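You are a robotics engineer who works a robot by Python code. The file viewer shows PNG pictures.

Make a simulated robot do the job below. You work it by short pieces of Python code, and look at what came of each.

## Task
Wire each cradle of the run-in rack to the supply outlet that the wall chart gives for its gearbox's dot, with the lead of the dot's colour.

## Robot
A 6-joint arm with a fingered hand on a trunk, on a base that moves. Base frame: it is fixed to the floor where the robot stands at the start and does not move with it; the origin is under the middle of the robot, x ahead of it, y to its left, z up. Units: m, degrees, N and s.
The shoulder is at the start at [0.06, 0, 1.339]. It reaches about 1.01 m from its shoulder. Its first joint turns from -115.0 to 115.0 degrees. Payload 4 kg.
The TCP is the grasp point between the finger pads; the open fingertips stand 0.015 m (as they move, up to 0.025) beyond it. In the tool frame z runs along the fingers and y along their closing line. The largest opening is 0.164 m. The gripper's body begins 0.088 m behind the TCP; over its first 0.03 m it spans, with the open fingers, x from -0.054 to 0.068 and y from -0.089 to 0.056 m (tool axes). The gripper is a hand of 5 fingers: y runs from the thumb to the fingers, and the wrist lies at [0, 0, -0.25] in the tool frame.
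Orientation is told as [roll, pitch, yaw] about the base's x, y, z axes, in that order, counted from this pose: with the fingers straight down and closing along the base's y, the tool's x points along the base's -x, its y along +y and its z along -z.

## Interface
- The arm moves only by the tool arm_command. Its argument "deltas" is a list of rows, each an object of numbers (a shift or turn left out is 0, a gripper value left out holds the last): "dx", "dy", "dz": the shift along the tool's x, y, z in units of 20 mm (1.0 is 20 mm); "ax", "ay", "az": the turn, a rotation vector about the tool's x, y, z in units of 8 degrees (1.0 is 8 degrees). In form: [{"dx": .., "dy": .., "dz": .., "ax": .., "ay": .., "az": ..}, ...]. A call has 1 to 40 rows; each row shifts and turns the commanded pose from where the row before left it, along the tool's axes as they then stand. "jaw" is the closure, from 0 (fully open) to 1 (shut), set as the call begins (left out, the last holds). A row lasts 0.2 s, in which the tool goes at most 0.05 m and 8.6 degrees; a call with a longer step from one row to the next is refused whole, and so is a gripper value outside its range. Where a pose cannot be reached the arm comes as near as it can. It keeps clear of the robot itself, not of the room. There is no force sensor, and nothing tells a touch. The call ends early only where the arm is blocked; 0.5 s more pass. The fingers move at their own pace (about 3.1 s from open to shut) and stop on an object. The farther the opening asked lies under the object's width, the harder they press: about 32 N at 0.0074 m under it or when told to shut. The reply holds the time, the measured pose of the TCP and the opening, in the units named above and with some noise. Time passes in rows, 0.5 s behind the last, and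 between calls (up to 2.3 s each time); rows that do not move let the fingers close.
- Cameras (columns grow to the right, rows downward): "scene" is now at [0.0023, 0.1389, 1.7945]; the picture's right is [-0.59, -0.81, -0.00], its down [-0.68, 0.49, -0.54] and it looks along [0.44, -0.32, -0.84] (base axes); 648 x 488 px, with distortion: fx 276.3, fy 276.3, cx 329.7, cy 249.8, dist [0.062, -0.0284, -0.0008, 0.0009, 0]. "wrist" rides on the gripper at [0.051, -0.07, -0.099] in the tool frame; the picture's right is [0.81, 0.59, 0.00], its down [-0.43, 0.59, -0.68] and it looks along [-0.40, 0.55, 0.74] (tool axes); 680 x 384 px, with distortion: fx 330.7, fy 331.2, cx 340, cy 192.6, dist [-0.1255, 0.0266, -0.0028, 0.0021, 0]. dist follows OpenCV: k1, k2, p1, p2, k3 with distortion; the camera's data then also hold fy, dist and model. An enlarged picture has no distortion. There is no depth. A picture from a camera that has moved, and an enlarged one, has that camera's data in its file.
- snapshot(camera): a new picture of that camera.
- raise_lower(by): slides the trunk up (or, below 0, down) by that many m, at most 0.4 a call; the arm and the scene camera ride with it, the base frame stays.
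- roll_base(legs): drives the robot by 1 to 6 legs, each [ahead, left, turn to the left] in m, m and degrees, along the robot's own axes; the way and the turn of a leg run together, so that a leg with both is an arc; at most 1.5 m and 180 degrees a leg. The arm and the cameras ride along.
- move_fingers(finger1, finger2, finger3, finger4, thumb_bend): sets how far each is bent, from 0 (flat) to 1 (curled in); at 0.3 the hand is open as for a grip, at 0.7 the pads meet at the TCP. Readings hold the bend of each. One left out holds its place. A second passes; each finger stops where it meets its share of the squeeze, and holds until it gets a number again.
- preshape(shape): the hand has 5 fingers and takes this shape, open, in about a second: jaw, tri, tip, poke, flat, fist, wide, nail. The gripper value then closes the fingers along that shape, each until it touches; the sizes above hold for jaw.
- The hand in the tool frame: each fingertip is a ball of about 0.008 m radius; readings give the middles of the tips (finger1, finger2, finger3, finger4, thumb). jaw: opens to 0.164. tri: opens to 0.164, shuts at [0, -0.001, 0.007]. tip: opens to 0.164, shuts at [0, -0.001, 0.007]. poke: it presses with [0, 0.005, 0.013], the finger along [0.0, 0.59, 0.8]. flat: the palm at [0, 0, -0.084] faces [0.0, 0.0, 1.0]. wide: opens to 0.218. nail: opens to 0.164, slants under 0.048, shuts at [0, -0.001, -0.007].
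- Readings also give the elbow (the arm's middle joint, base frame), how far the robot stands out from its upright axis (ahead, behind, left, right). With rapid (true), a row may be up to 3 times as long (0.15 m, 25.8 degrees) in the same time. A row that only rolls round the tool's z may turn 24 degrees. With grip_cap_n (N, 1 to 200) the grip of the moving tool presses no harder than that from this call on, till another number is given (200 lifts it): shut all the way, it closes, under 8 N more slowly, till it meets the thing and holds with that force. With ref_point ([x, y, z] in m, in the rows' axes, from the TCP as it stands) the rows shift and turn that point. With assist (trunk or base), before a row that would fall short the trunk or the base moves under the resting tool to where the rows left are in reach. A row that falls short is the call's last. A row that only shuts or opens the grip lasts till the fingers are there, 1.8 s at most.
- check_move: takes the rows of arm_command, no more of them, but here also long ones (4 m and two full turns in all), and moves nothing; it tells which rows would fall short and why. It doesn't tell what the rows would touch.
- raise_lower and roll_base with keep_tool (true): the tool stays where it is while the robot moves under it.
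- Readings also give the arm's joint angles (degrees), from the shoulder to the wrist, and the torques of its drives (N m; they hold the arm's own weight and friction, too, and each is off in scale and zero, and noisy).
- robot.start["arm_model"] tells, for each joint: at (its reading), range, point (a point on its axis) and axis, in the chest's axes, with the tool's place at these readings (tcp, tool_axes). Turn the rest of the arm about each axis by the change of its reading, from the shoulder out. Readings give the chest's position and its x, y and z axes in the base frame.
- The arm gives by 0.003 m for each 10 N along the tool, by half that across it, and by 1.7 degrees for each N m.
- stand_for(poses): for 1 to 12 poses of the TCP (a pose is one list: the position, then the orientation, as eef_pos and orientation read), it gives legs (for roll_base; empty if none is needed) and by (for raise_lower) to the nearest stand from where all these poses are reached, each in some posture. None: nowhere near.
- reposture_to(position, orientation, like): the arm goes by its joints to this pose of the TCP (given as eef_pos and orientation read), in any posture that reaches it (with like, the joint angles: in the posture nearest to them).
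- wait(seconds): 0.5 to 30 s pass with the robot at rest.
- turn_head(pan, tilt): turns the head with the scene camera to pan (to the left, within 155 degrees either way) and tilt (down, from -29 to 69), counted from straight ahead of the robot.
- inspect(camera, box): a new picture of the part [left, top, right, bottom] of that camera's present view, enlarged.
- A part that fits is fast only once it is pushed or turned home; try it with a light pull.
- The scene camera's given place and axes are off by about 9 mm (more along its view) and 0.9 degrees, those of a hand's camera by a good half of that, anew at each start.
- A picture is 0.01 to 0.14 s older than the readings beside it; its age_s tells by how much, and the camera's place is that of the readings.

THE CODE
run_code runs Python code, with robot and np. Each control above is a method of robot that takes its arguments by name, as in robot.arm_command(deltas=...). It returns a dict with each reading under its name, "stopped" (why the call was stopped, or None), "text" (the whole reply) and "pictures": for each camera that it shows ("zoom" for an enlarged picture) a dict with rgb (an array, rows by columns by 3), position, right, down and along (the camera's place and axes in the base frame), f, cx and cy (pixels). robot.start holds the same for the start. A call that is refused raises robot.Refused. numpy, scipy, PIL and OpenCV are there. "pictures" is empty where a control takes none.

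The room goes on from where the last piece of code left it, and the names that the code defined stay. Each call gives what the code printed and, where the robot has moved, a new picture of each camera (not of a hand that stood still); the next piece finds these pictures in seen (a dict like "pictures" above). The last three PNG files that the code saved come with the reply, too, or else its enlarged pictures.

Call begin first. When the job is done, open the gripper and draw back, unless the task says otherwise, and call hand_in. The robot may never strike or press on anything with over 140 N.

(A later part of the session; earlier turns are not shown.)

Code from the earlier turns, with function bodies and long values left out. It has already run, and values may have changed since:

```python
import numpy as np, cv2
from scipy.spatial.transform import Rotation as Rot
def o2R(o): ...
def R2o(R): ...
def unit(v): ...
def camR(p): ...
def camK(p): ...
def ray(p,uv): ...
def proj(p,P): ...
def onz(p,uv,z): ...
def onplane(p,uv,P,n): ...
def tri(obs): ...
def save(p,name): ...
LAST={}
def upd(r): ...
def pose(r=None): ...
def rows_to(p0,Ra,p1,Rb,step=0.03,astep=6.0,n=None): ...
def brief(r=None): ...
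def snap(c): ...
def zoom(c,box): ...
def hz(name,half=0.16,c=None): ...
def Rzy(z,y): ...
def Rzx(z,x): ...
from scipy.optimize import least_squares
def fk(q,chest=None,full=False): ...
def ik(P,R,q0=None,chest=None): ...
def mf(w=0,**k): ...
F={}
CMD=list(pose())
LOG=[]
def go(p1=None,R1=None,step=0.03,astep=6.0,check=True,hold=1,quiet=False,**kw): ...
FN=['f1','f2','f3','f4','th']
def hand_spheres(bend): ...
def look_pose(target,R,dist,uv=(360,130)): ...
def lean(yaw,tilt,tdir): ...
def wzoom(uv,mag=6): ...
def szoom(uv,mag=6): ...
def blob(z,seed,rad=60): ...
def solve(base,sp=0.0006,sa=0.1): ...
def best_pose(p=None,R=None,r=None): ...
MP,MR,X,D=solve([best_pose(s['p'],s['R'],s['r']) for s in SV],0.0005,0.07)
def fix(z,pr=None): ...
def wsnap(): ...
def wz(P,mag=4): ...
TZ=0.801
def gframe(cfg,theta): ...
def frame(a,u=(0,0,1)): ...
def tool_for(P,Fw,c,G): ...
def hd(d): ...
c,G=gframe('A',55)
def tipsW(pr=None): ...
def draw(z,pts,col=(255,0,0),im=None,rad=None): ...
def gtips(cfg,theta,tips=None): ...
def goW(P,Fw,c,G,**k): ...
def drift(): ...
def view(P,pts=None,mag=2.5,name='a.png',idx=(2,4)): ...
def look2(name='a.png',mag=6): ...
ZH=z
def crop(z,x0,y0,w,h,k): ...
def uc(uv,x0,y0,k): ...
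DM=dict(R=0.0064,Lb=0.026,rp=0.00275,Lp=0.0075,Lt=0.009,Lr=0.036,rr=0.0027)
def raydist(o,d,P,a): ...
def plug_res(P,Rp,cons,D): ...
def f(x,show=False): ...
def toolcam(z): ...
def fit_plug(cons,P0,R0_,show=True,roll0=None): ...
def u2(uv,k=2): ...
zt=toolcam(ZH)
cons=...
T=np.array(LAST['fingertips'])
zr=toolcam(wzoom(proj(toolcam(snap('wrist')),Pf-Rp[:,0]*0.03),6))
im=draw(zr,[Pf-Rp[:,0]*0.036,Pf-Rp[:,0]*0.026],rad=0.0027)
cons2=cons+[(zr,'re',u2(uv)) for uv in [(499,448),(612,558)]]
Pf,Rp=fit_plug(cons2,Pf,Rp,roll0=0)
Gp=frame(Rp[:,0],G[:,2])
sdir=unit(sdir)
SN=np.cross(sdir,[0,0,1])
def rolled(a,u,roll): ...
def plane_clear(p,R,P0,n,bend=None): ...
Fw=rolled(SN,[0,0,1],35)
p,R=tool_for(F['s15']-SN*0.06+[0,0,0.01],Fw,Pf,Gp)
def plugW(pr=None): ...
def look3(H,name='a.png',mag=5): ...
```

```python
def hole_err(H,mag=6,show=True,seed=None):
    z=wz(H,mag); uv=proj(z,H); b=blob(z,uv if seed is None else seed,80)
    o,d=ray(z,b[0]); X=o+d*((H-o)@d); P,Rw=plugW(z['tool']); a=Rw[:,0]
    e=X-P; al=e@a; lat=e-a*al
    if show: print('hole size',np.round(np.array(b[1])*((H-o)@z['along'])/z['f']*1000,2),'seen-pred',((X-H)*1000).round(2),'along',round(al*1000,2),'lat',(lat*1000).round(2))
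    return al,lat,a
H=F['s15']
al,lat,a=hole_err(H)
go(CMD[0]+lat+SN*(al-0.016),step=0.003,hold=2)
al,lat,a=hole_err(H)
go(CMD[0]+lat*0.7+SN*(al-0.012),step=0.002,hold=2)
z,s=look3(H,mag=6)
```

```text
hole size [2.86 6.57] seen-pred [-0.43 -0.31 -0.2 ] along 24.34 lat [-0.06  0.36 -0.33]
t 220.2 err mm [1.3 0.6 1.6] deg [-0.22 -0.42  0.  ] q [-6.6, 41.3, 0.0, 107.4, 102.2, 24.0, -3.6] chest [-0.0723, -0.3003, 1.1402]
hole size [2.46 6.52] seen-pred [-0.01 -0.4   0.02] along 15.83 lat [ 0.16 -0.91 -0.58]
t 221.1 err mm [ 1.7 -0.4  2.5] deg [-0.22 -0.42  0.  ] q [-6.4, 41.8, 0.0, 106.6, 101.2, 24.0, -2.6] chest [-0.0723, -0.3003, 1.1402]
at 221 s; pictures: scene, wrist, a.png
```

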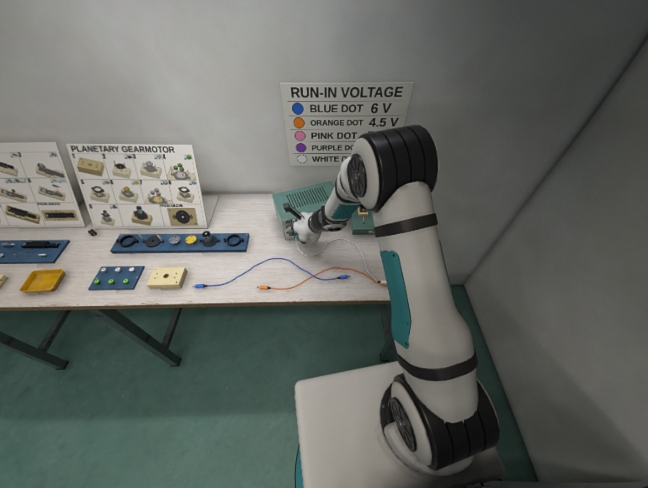

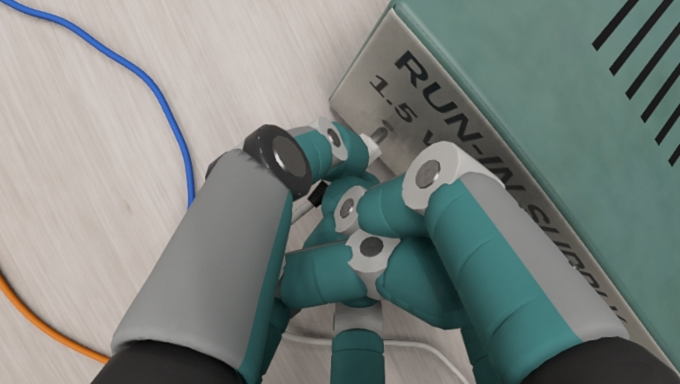

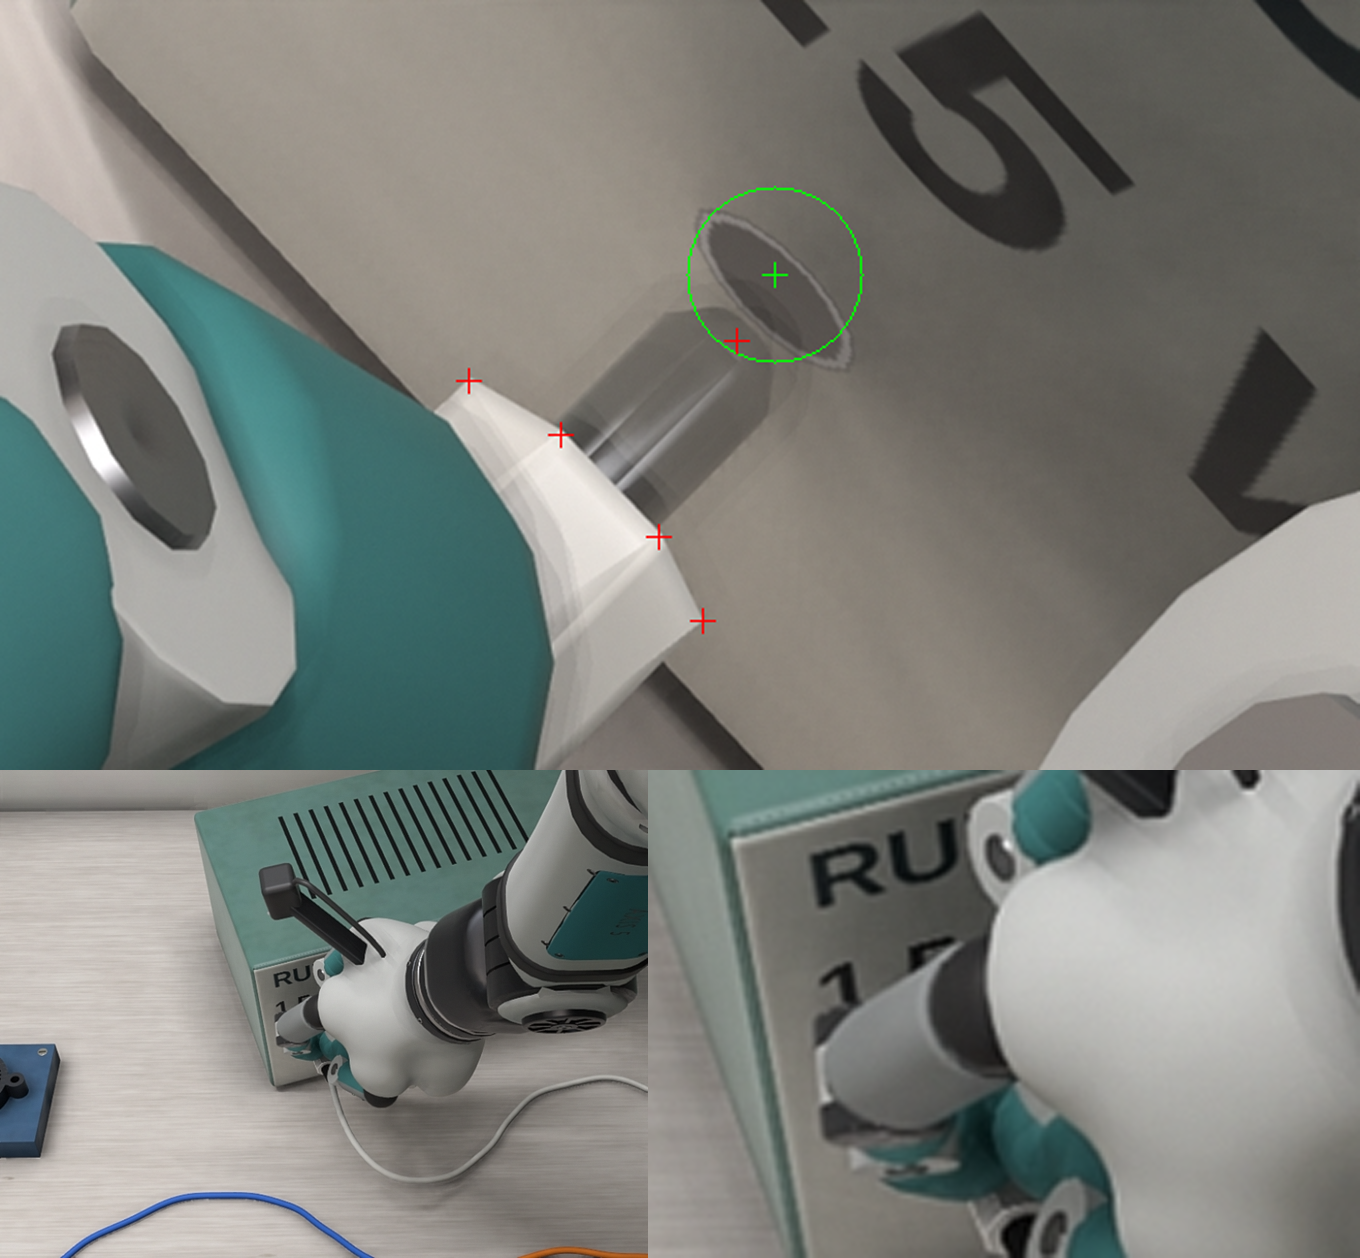

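```python
def plugshot(k=1.0):
    zc=toolcam(snap('wrist')); z=toolcam(wzoom(proj(zc,Pf+Rp[:,0]*0.003),6))
    vs=[Pf+Rp@np.array([0,DM['R']*np.cos(f),DM['R']*np.sin(f)]) for f in np.radians([0,45,90,135])]
    return z,draw(z,vs+[Pf+Rp[:,0]*0.009])[:384,150:534]
def steps(dvs,name='a.png',hold=1):
    ims=[];zs=[]
    for d in dvs:
        go(CMD[0]+d,step=0.002,hold=hold,quiet=True,check=False)
        z,im=plugshot(); ims.append(im); zs.append(z)
        print(((pose()[0]-CMD[0])*1000).round(1),[LAST['fingertips'][i] for i in PINCH],LAST['joint torques'])
    while len(ims)%4 and len(ims)>4: ims.append(np.zeros_like(ims[0]))
    save(np.vstack([np.hstack(ims[i:i+4]) for i in range(0,len(ims),4)]),name); return zs
PINCH=(2,4)
zs=steps([SN*0.0015+sdir*0.0004,SN*0.0015,SN*0.0015,SN*0.0015])
```

```text
[ 0.6 -0.8  1.5] [[-0.0057, 0.0123, 0.011], [-0.0004, -0.006, 0.0037]] [-0.91, -21.85, -0.46, -10.11, 0.1, 0.78, -0.01]
[ 1.6 -0.4  0.5] [[-0.0057, 0.0123, 0.011], [0.0002, -0.005, 0.0032]] [-0.69, -21.78, -0.54, -9.85, 0.36, 0.89, -0.13]
[ 0.4 -0.5  1.7] [[-0.0052, 0.0063, 0.0087], [-0.0003, -0.0037, 0.0019]] [-0.62, -22.44, -0.13, -9.85, 0.27, 0.88, 0.03]
[ 0.6 -0.7  2.2] [[-0.0052, 0.0063, 0.0087], [-0.0002, -0.003, 0.0036]] [-0.82, -22.1, -0.95, -10.75, 0.28, 0.87, 0.06]
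at 224 s; pictures: scene, wrist, a.png
```

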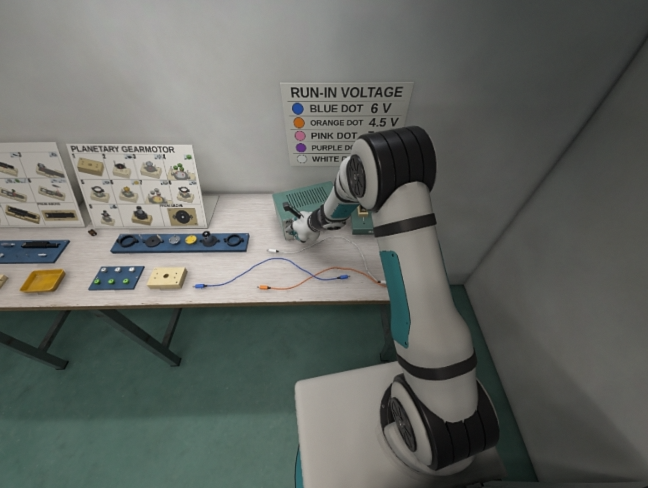

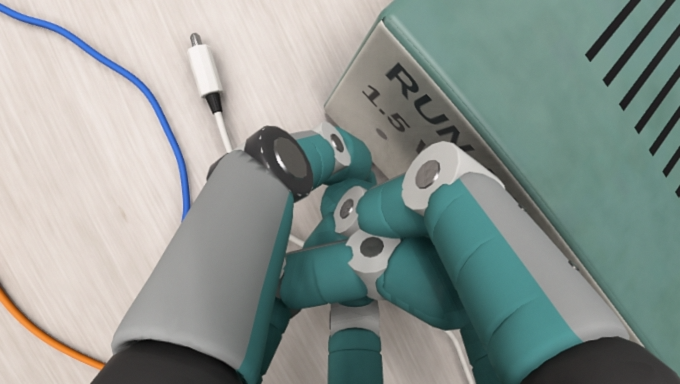

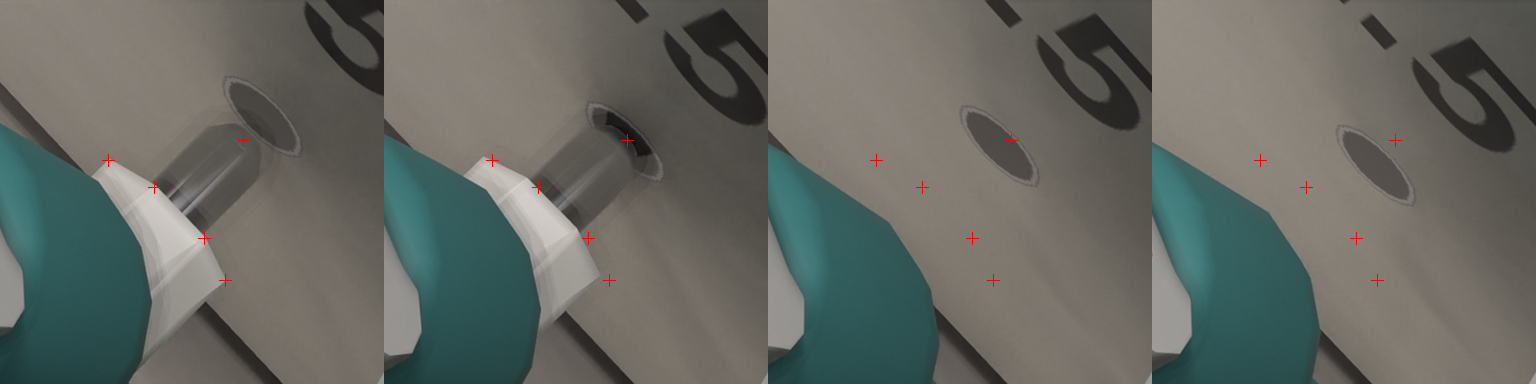

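```python
go(CMD[0]-SN*0.04,step=0.01)
mf(0,f3=0.6,th=0.6)
p,R=tool_for([0.50,-0.06,0.90],frame(hd(60)),c,G); go(p,R)
S=snap('scene'); s=zoom('scene',[190,200,370,320]); print(s['position'])
```

```text
t 225.1 err mm [ 1.  -0.9  1.8] deg [-0.22 -0.42  0.  ] q [-6.2, 38.4, 0.0, 113.4, 108.3, 24.9, -10.6] chest [-0.0723, -0.3003, 1.1402]
{'f3': 0.6, 'th': 0.6} -> [0.91, 0.81, 0.59, 1.0, 0.61] [[-0.0146, 0.0049, -0.031], [-0.0058, -0.0008, -0.0142], [-0.0169, 0.0237, 0.0074], [0.0215, 0.0072, -0.0552], [-0.0001, -0.0238, 0.0044]] 0.0335
t 229.5 err mm [ 0.1 -1.2  0.3] deg [ 0.13 -0.1   0.21] q [-14.5, 28.6, 0.0, 118.2, 75.4, 25.1, -41.8] chest [-0.0727, -0.3001, 1.1402]
[-0.0519 -0.1288  1.6023]
at 229 s; pictures: scene, wrist, 410_zoom.png
```

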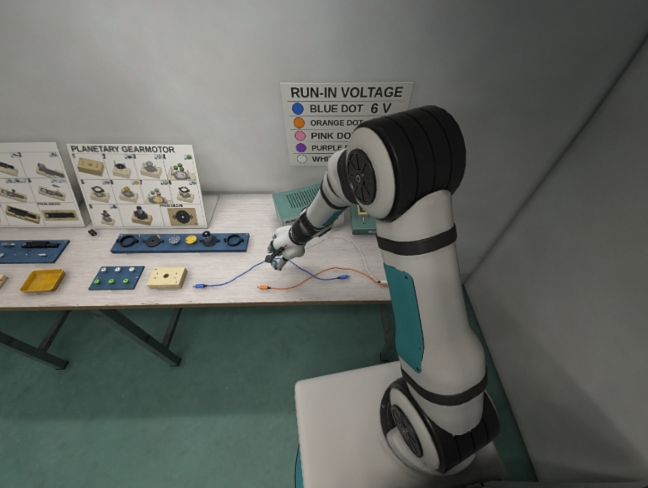

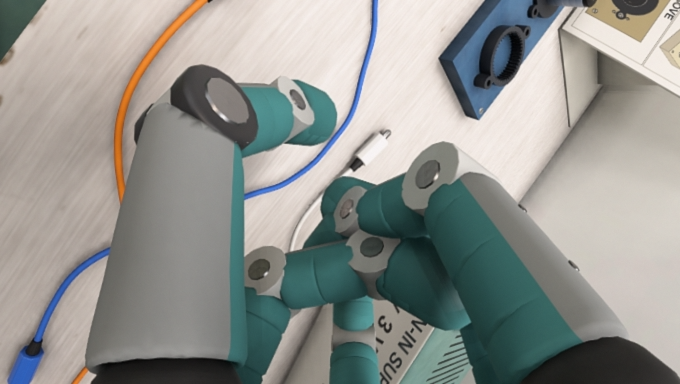

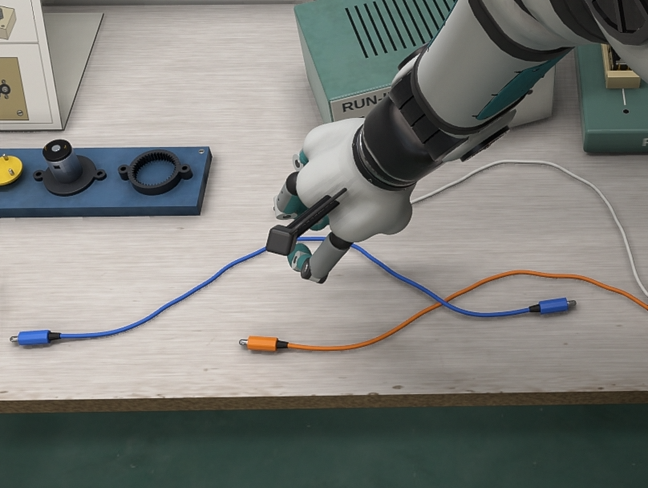

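```python
mf(1,f3=0.64,th=0.64)
spot=np.array([0.492,-0.06,TZ+0.008])
goW(spot+[0,0,0.008],frame(hd(80)),c,G,step=0.01,hold=2)
ims=[]
for h in (0.005,0.004,0.003,0.0025,0.002,0.0015,0.001,0.0005,0.0,-0.001,-0.002,-0.003):
    goW(spot+[0,0,h],frame(hd(80)),c,G,step=0.002,hold=2,quiet=True,check=False)
    T=np.array(LAST['fingertips'])[[2,4]]@CMD[1].T+CMD[0]
    print(h,((pose()[0]-CMD[0])*1000).round(1),LAST['bend'][2::2],LAST['fingertips'][2],LAST['fingertips'][4],T[:,2],LAST['joint torques'][1],LAST['joint torques'][3])
    z=zoom('wrist',[240,70,400,230]); ims.append(cv2.resize(z['rgb'],(560,316)))
save(np.vstack([np.hstack(ims[i:i+3]) for i in range(0,12,3)]),'a.png')
```

```text
{'f3': 0.64, 'th': 0.64} -> [0.91, 0.81, 0.64, 1.0, 0.65] [[-0.0146, 0.0049, -0.031], [-0.0058, -0.0008, -0.0142], [-0.0124, 0.0173, 0.0072], [0.0215, 0.0072, -0.0552], [0.0001, -0.0193, 0.0048]] 0.0305
t 233.8 err mm [-0.   0.1  0.7] deg [-0.03 -0.17 -0.04] q [-11.6, 42.9, 0.0, 109.4, 70.5, 34.5, -58.8] chest [-0.0724, -0.3001, 1.1402]
0.005 [ 2.4 -0.8  1.3] [0.64, 0.65] [-0.0124, 0.0173, 0.0072] [0.0001, -0.0193, 0.0048] [0.8127 0.815 ] -22.06 -7.89
0.004 [ 0.4 -0.6  2. ] [0.64, 0.65] [-0.0124, 0.0173, 0.0072] [0.0001, -0.0193, 0.0048] [0.8117 0.814 ] -21.77 -7.83
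0.003 [-0.2 -0.1  1.7] [0.64, 0.65] [-0.0124, 0.0173, 0.0072] [0.0001, -0.0193, 0.0048] [0.8107 0.813 ] -22.62 -7.96
0.0025 [ 0.4 -0.5  1.7] [0.64, 0.65] [-0.0124, 0.0173, 0.0072] [0.0001, -0.0193, 0.0048] [0.8102 0.8125] -21.92 -7.65
0.002 [ 1.2 -0.6  2. ] [0.64, 0.65] [-0.0124, 0.0173, 0.0072] [0.0001, -0.0193, 0.0048] [0.8097 0.812 ] -22.02 -7.74
0.0015 [ 1.2 -0.6  2.5] [0.64, 0.65] [-0.0124, 0.0173, 0.0072] [0.0001, -0.0193, 0.0048] [0.8092 0.8115] -21.62 -8.17
0.001 [0.4 0.8 2.1] [0.64, 0.65] [-0.0124, 0.0173, 0.0072] [0.0001, -0.0193, 0.0048] [0.8087 0.811 ] -21.15 -7.72
0.0005 [0.4 0.8 2.6] [0.64, 0.65] [-0.0124, 0.0173, 0.0072] [0.0001, -0.0193, 0.0048] [0.8082 0.8105] -21.55 -8.42
0.0 [ 0.3 -0.5  1.3] [0.64, 0.65] [-0.0121, 0.0152, 0.0057] [0.0001, -0.0193, 0.0048] [0.8087 0.81  ] -21.86 -7.25
-0.001 [ 0.3 -0.6  2.2] [0.64, 0.65] [-0.0121, 0.0152, 0.0057] [0.0001, -0.0193, 0.0048] [0.8077 0.809 ] -21.48 -8.23
-0.002 [ 0.5 -1.   3.2] [0.64, 0.65] [-0.0102, 0.0161, 0.0076] [0.0001, -0.0193, 0.0048] [0.8064 0.808 ] -19.18 -5.11
-0.003 [ 0.2 -3.3  5.2] [0.64, 0.65] [-0.0122, 0.016, 0.0067] [0.0001, -0.0193, 0.0048] [0.805 0.807] -17.8 -4.13
at 243 s; pictures: scene, wrist, a.png
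```

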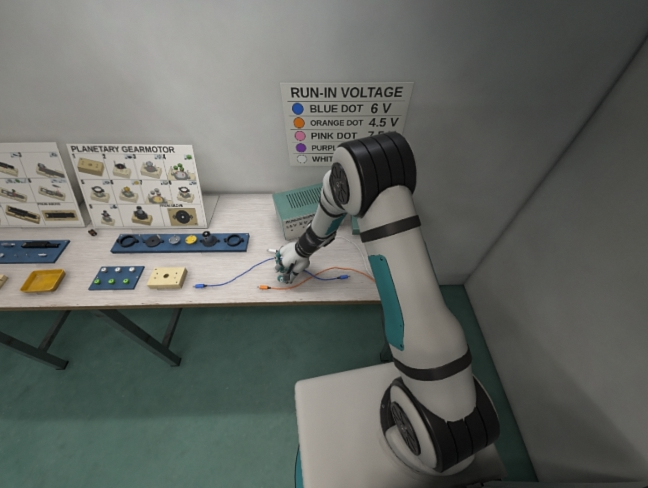

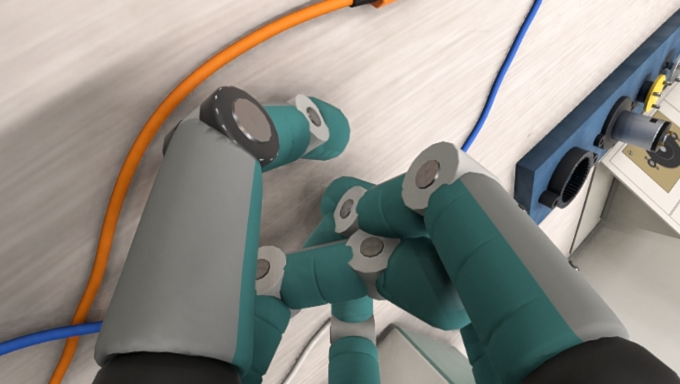

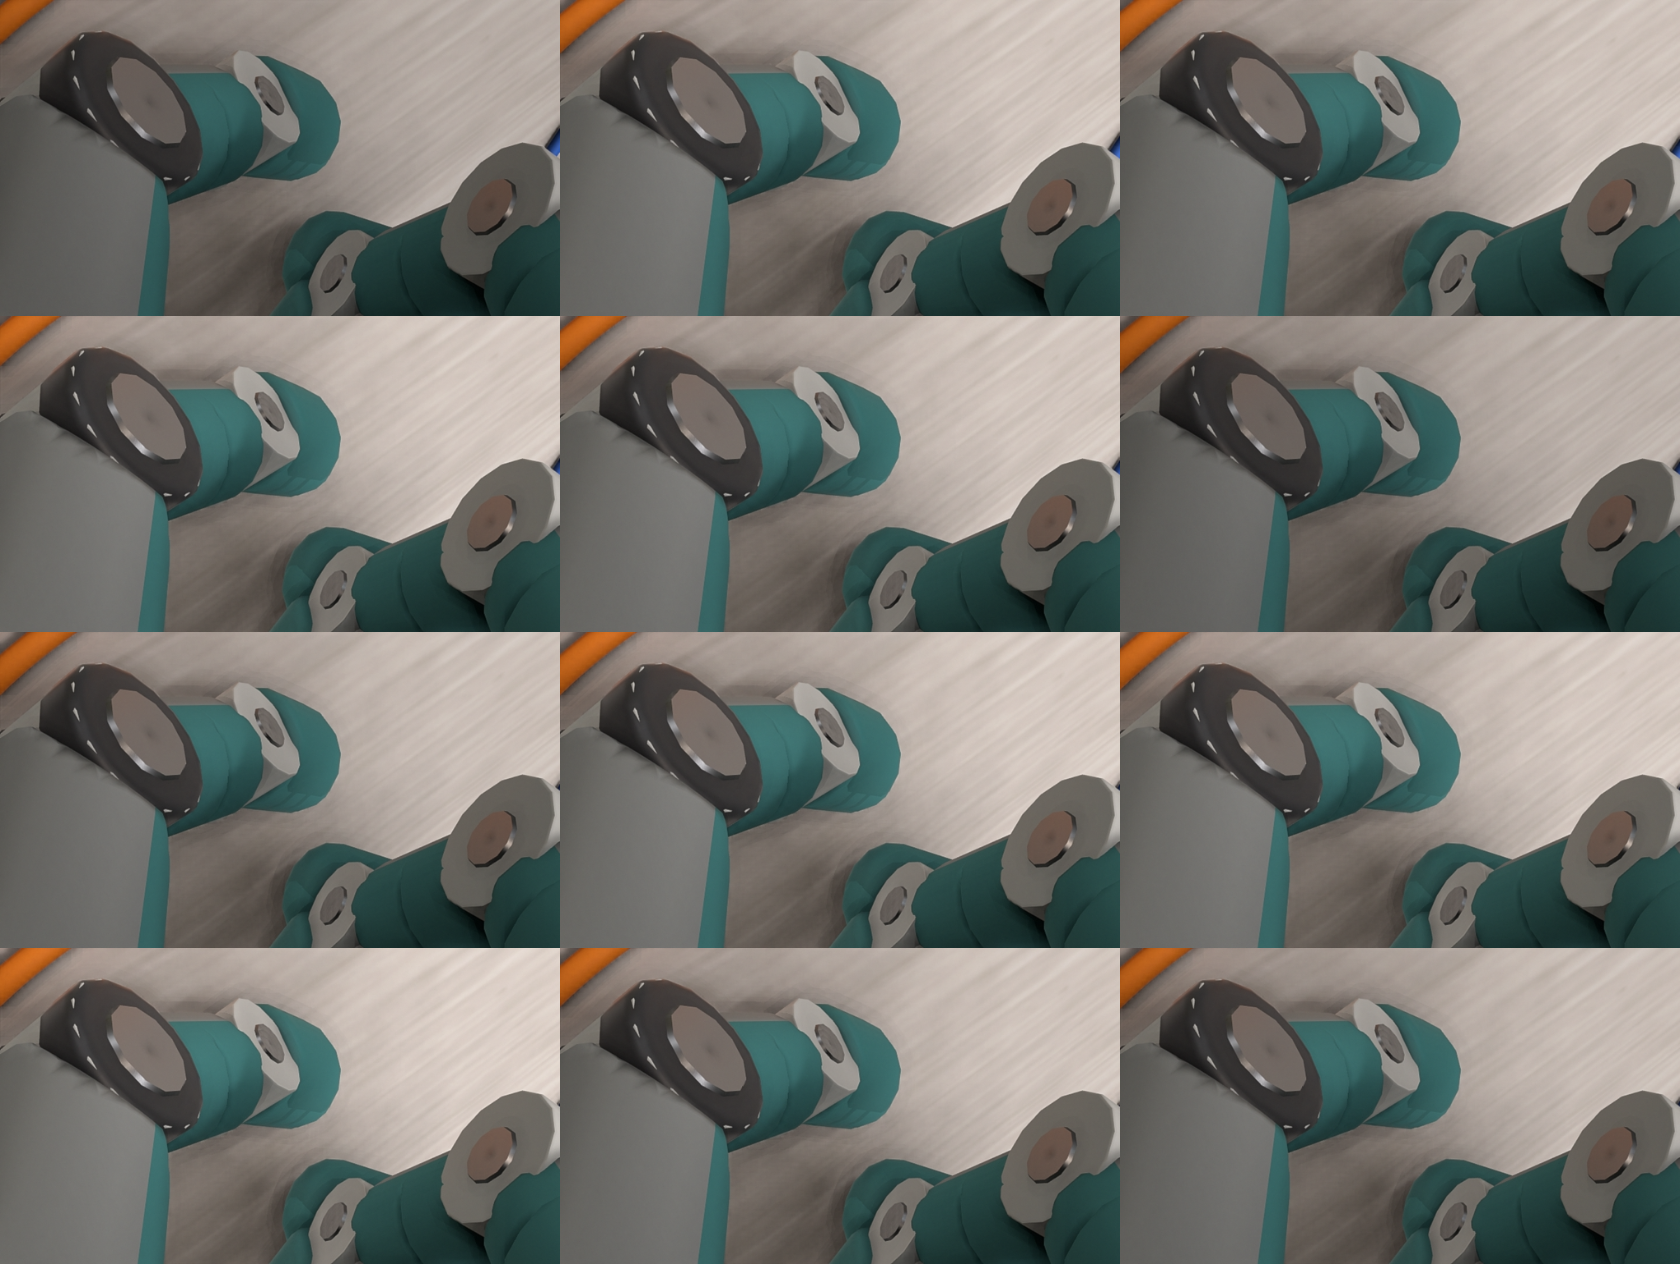

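```python
Fr=rolled(hd(80),[0,0,1],-8)
goW(spot+[0,0,0.006],Fr,c,G,step=0.004,hold=2)
ims=[]
for h in (0.003,0.002,0.001,0.0005,0.0,-0.0005,-0.001,-0.002,-0.003):
    goW(spot+[0,0,h],Fr,c,G,step=0.002,hold=2,quiet=True,check=False)
    T=np.array(LAST['fingertips'])[[2,4]]@CMD[1].T+CMD[0]
    print(h,((pose()[0]-CMD[0])*1000).round(1),LAST['bend'][2::2],LAST['fingertips'][2],LAST['fingertips'][4],T[:,2],LAST['joint torques'][1],LAST['joint torques'][3])
    z=zoom('wrist',[240,70,400,230]); ims.append(cv2.resize(z['rgb'],(560,316)))
save(np.vstack([np.hstack(ims[i:i+3]) for i in range(0,9,3)]),'a.png')
goW(spot+[0,0,0.01],Fr,c,G,step=0.004,hold=2)
```

```text
t 244.4 err mm [ 2.  -0.5  0.7] deg [-0.03  0.07 -0.17] q [-12.9, 41.1, 0.0, 114.3, 85.7, 29.0, -76.7] chest [-0.0725, -0.3001, 1.1402]
0.003 [ 0.6 -0.2  2.2] [0.64, 0.65] [-0.0119, 0.0171, 0.0067] [0.0001, -0.0193, 0.0048] [0.8141 0.8104] -20.15 -7.46
0.002 [ 0.9 -0.7  2. ] [0.64, 0.65] [-0.0119, 0.0171, 0.0067] [0.0001, -0.0193, 0.0048] [0.8131 0.8094] -20.4 -8.02
0.001 [ 0.9 -0.7  3. ] [0.64, 0.65] [-0.0119, 0.0171, 0.0067] [0.0001, -0.0193, 0.0048] [0.8121 0.8084] -21.55 -7.79
0.0005 [ 1.5 -1.2  0.8] [0.64, 0.65] [-0.0119, 0.0171, 0.0067] [-0.0001, -0.0171, 0.0052] [0.8116 0.8082] -20.79 -7.35
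0.0 [-0.6 -0.7  3. ] [0.64, 0.65] [-0.0119, 0.0171, 0.0067] [-0.0004, -0.0172, 0.0046] [0.8111 0.808 ] -20.6 -7.39
-0.0005 [-0.9 -0.7  1.7] [0.64, 0.69] [-0.0119, 0.0171, 0.0067] [-0.0009, -0.0127, -0.0002] [0.8106 0.8125] -21.1 -8.21
-0.001 [-0.9 -0.7  2.2] [0.64, 0.65] [-0.0119, 0.0171, 0.0067] [-0.0001, -0.0118, -0.0028] [0.8101 0.8148] -21.32 -8.12
-0.002 [-0.4 -1.4  2.2] [0.64, 0.65] [-0.0119, 0.0171, 0.0067] [-0.0001, -0.0126, -0.0005] [0.8091 0.8117] -21.25 -7.85
-0.003 [-0.8 -1.3  1.4] [0.64, 0.65] [-0.0119, 0.0171, 0.0067] [0.0001, -0.0151, 0.0008] [0.8081 0.809 ] -20.78 -6.94
t 254.0 err mm [-0.5 -1.8  1.9] deg [-0.03  0.07 -0.17] q [-12.9, 40.4, 0.0, 114.9, 85.2, 29.0, -76.2] chest [-0.0725, -0.3001, 1.1402]
at 254 s; pictures: scene, wrist, a.png
```

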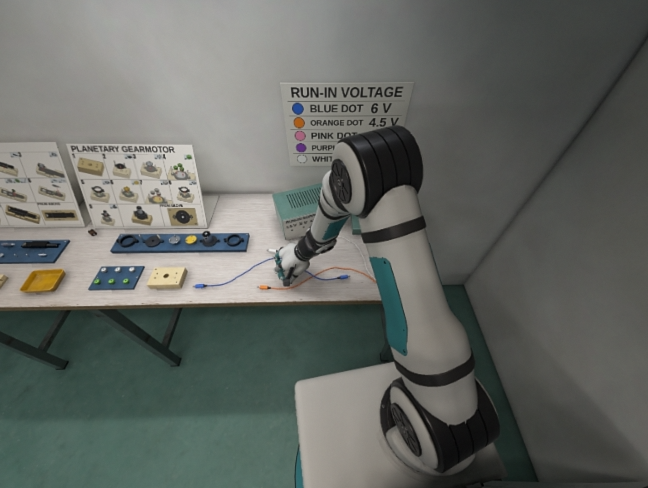

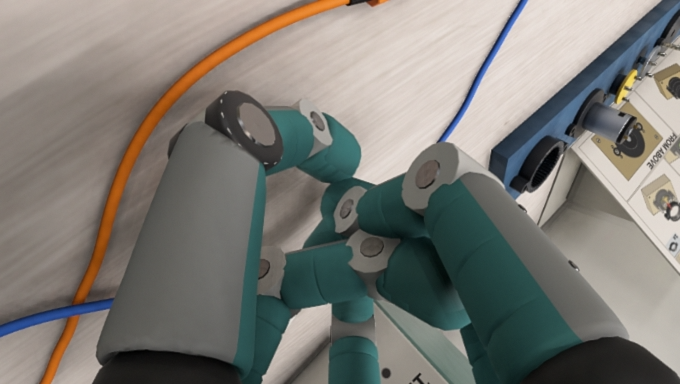

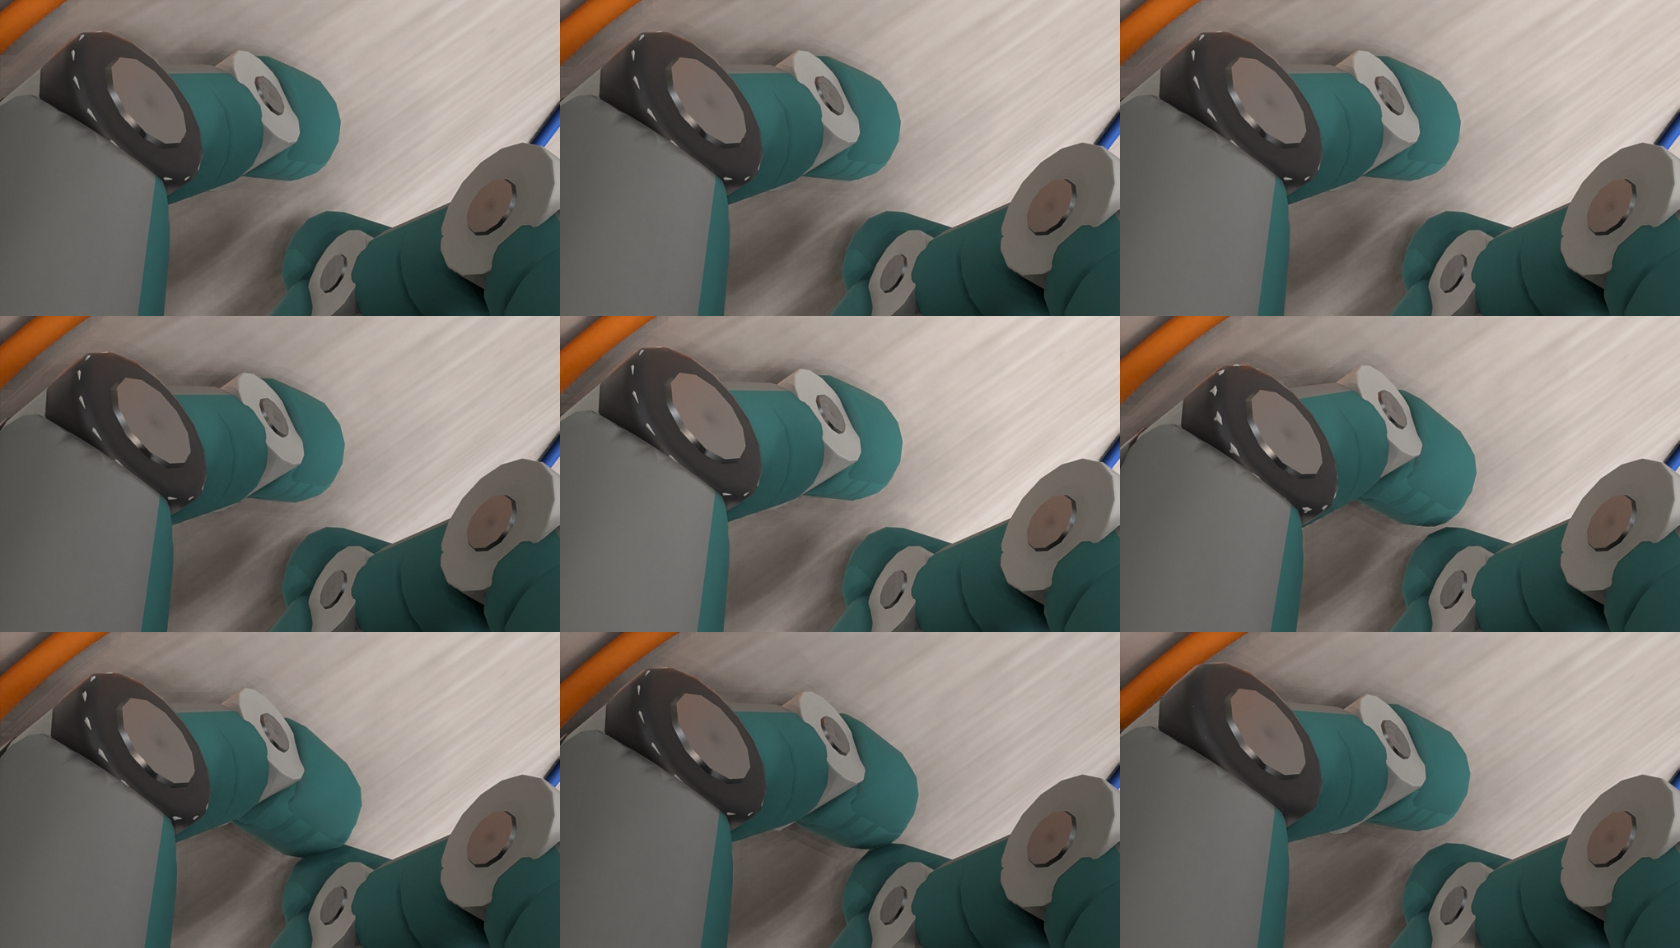

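```python
go(CMD[0]+[0,0,0.03],step=0.01)
mf(0.5,f3=0.55,th=0.55)
goW([0.585,-0.04,0.845],frame(hd(72)),c,G,step=0.015,hold=3)
zp=wz(np.array([0.595,-0.03,0.807]),3); save(cv2.resize(zp['rgb'],None,fx=2,fy=2,interpolation=cv2.INTER_CUBIC),'a.png')
```

```text
t 255.4 err mm [-0.7 -2.2  2.6] deg [-0.06  0.15 -0.12] q [-12.9, 36.1, 0.0, 116.0, 79.6, 29.4, -69.8] chest [-0.0725, -0.3001, 1.1402]
{'f3': 0.55, 'th': 0.55} -> [0.91, 0.81, 0.55, 1.0, 0.56] [[-0.0146, 0.0049, -0.031], [-0.0058, -0.0008, -0.0142], [-0.0228, 0.0322, 0.006], [0.0215, 0.0072, -0.0552], [-0.0007, -0.0356, 0.0047]] 0.0416
t 259.0 err mm [-0.3 -0.8  0.9] deg [-0.15 -0.09  0.21] q [-12.6, 46.9, 0.0, 94.4, 60.2, 34.6, -37.5] chest [-0.0722, -0.3, 1.1402]
at 259 s; pictures: scene, wrist, a.png
```

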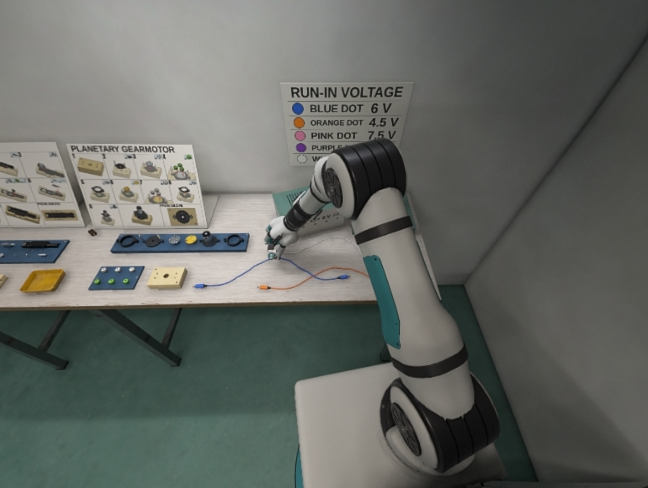

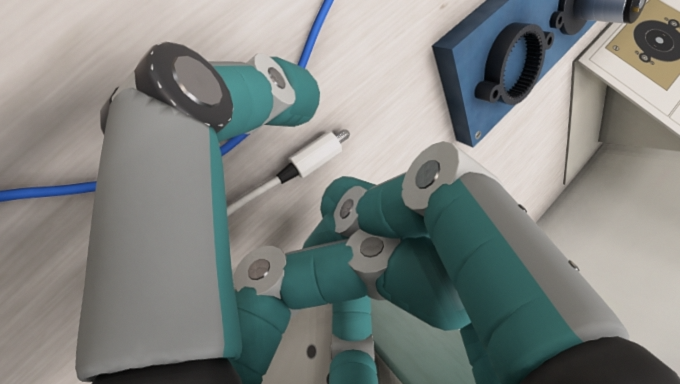

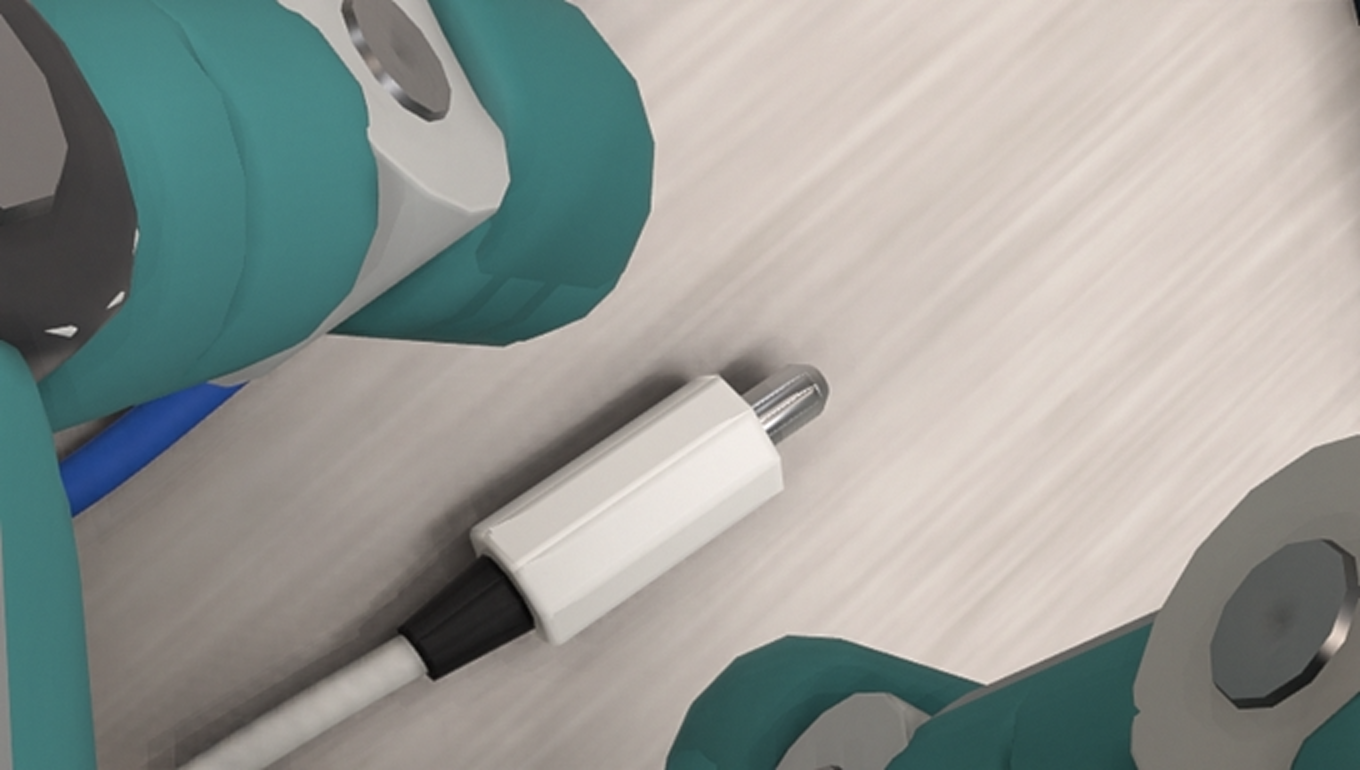

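```python
PZ=0.8074
def table_plug(z,sh,re,k=2):
    A=onz(z,u2(sh,k),PZ);B=onz(z,u2(re,k),PZ);a=unit(A-B);P=(A+B)/2+a*(0.036-0.0077)/2
    print('front',P,'heading',np.degrees(np.arctan2(a[1],a[0])).round(1),'len',np.linalg.norm(A-B)*1000,'(43.7)')
    return P,a
Pt,at=table_plug(zp,(805,389),(416,655))
def descend(Pt,at,c,G,roll,back=0.017,fi=2,hs=(0.003,0.002,0.001,0.0005,0,-0.0005,-0.001)):
    grip=Pt-at*back; grip[2]=TZ+0.008; Fr=rolled(at,[0,0,1],roll)
    off=np.mean([np.array(l[2]['eef_pos'])-l[0] for l in LOG[-2:]],0)*0.5; off[2]=0
    goW(grip+[0,0,0.012]-off,Fr,c,G,step=0.008,hold=1)
    goW(grip+[0,0,0.005]-off,Fr,c,G,step=0.003,hold=2,quiet=True)
    t0=[LAST['fingertips'][i] for i in PINCH]
    for h in hs:
        goW(grip+[0,0,h]-off,Fr,c,G,step=0.002,hold=1,quiet=True,check=False)
        T=np.array(LAST['fingertips'])[list(PINCH)]@CMD[1].T+CMD[0]; t=[LAST['fingertips'][i] for i in PINCH]
        print(h,((pose()[0]-CMD[0])*1000).round(1),t,T[:,2],LAST['joint torques'][1],LAST['joint torques'][3])
        if t!=t0: print('touch'); break
    return grip
mf(1,f3=0.635,th=0.635)
grip=descend(Pt,at,c,G,-2.5)
z,s=view(grip,[Pt+at*0.009,Pt-at*0.036])
```

```text
front [ 0.6018 -0.0287  0.8074] heading 72.4 len 43.08682739240875 (43.7)
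{'f3': 0.635, 'th': 0.635} -> [0.91, 0.81, 0.63, 1.0, 0.64] [[-0.0146, 0.0049, -0.031], [-0.0058, -0.0008, -0.0142], [-0.0133, 0.0183, 0.0065], [0.0215, 0.0072, -0.0552], [-0.0002, -0.0202, 0.0052]] 0.0304
t 262.4 err mm [-0.7 -1.2  1.8] deg [-0.18 -0.31 -0.5 ] q [-12.4, 50.1, 0.0, 93.0, 64.1, 31.7, -43.2] chest [-0.0727, -0.3001, 1.1402]
0.003 [-0.7 -0.4  3.1] [[-0.0139, 0.014, 0.004], [-0.0002, -0.0202, 0.0052]] [0.8127 0.8115] -24.96 -12.06
touch
at 265 s; pictures: scene, wrist, a.png
```

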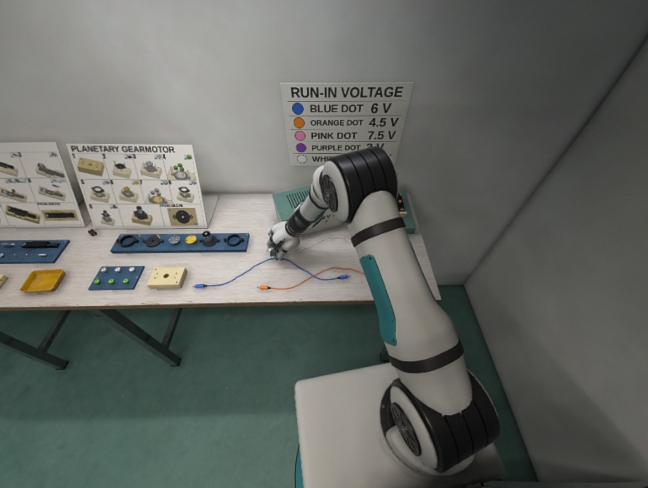

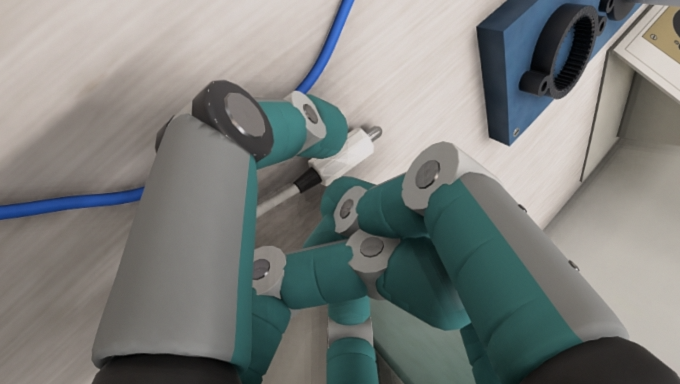

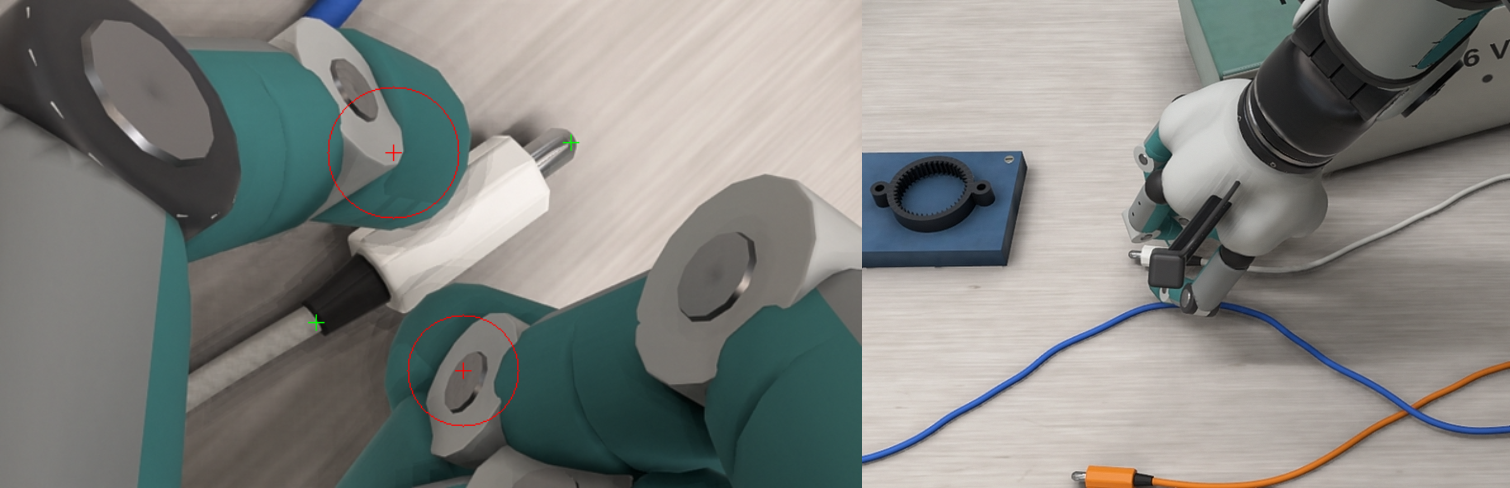

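```python
for i in range(8):
    r=upd(robot.wait(seconds=0.5)); print(r['bend'],r['fingertips'],((pose()[0]-CMD[0])*1000).round(1),r['joint torques'][1],r['joint torques'][3])
```

```text
[0.91, 0.81, 0.6, 1.0, 0.64] [[-0.0146, 0.0049, -0.031], [-0.0058, -0.0008, -0.0142], [-0.0131, 0.0229, 0.01], [0.0215, 0.0072, -0.0552], [-0.0002, -0.0202, 0.0052]] [-1.5 -1.5  2. ] -27.89 -15.83
[0.91, 0.81, 0.65, 1.0, 0.64] [[-0.0146, 0.0049, -0.031], [-0.0058, -0.0008, -0.0142], [-0.0133, 0.0142, 0.0041], [0.0215, 0.0072, -0.0552], [-0.0002, -0.0202, 0.0052]] [-0.3 -0.4  2.5] -25.45 -12.48
[0.91, 0.81, 0.63, 1.0, 0.64] [[-0.0146, 0.0049, -0.031], [-0.0058, -0.0008, -0.0142], [-0.0134, 0.0188, 0.0079], [0.0215, 0.0072, -0.0552], [-0.0002, -0.0202, 0.0052]] [-0.2 -1.5  1.6] -26.72 -13.57
[0.91, 0.81, 0.64, 1.0, 0.64] [[-0.0146, 0.0049, -0.031], [-0.0058, -0.0008, -0.0142], [-0.0098, 0.0177, 0.0047], [0.0215, 0.0072, -0.0552], [-0.0002, -0.0202, 0.0052]] [-1.  -0.7  3. ] -26.79 -13.82
[0.91, 0.81, 0.61, 1.0, 0.64] [[-0.0146, 0.0049, -0.031], [-0.0058, -0.0008, -0.0142], [-0.0216, 0.0171, 0.0066], [0.0215, 0.0072, -0.0552], [-0.0002, -0.0202, 0.0052]] [-0.4 -1.2  3.5] -26.09 -12.43
[0.91, 0.81, 0.67, 1.0, 0.64] [[-0.0146, 0.0049, -0.031], [-0.0058, -0.0008, -0.0142], [-0.0008, 0.0175, 0.0047], [0.0215, 0.0072, -0.0552], [-0.0002, -0.0202, 0.0052]] [ 2.2 -0.7  4.1] -24.28 -11.71
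[0.91, 0.81, 0.62, 1.0, 0.64] [[-0.0146, 0.0049, -0.031], [-0.0058, -0.0008, -0.0142], [-0.0227, 0.0147, 0.005], [0.0215, 0.0072, -0.0552], [-0.0002, -0.0202, 0.0052]] [ 0.  -0.   3.4] -24.39 -12.39
[0.91, 0.81, 0.63, 1.0, 0.64] [[-0.0146, 0.0049, -0.031], [-0.0058, -0.0008, -0.0142], [-0.011, 0.0187, 0.0075], [0.0215, 0.0072, -0.0552], [-0.0002, -0.0202, 0.0052]] [-1.5 -1.4  2.4] -25.39 -12.74
at 269 s; pictures: scene, wrist
```

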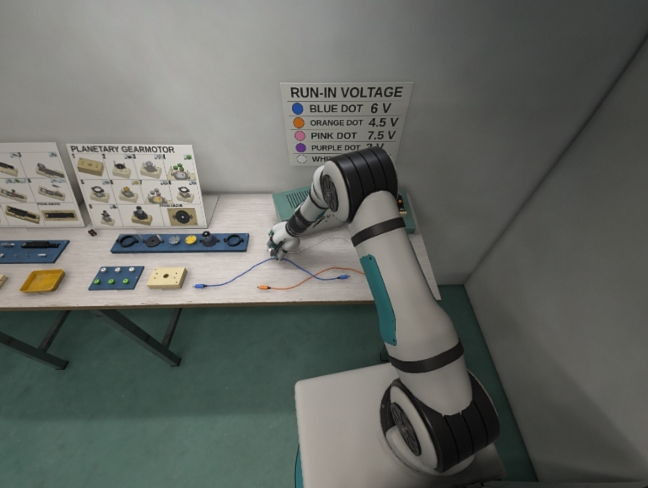

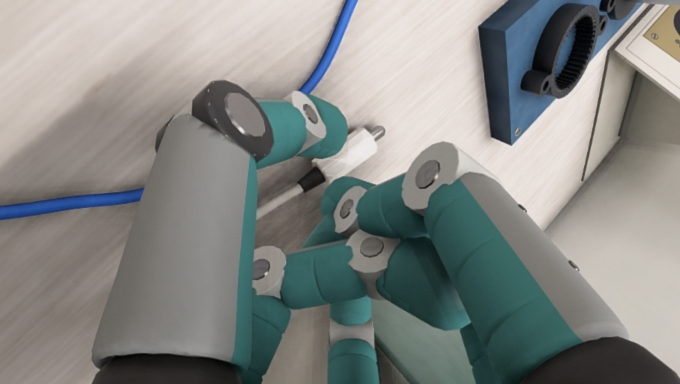

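```python
go(CMD[0]+[0,0,0.015],step=0.008)
for i in range(4):
    r=upd(robot.wait(seconds=0.5)); print(r['bend'],r['fingertips'][2::2],((pose()[0]-CMD[0])*1000).round(1),r['joint torques'][1],r['joint torques'][3])
```

```text
t 270.1 err mm [-2.8 -2.5  2.4] deg [-0.08 -0.3  -0.7 ] q [-12.3, 49.2, 0.0, 93.5, 63.6, 32.1, -42.5] chest [-0.0725, -0.3002, 1.1401]
[0.91, 0.81, 0.69, 1.0, 0.64] [[0.0, 0.0161, 0.0033], [-0.0002, -0.0202, 0.0052]] [ 0.7 -1.1  1.7] -23.28 -10.83
[0.91, 0.81, 0.61, 1.0, 0.64] [[-0.0196, 0.0188, 0.008], [-0.0002, -0.0202, 0.0052]] [-1.2 -1.   2.7] -24.8 -11.44
[0.91, 0.81, 0.6, 1.0, 0.64] [[-0.0147, 0.0224, 0.0089], [-0.0002, -0.0202, 0.0052]] [-1.6 -2.2  0.8] -26.1 -13.36
[0.91, 0.81, 0.61, 1.0, 0.64] [[-0.0144, 0.0209, 0.0085], [-0.0002, -0.0202, 0.0052]] [-1.5 -2.   0.9] -26.77 -13.67
at 272 s; pictures: scene, wrist
```

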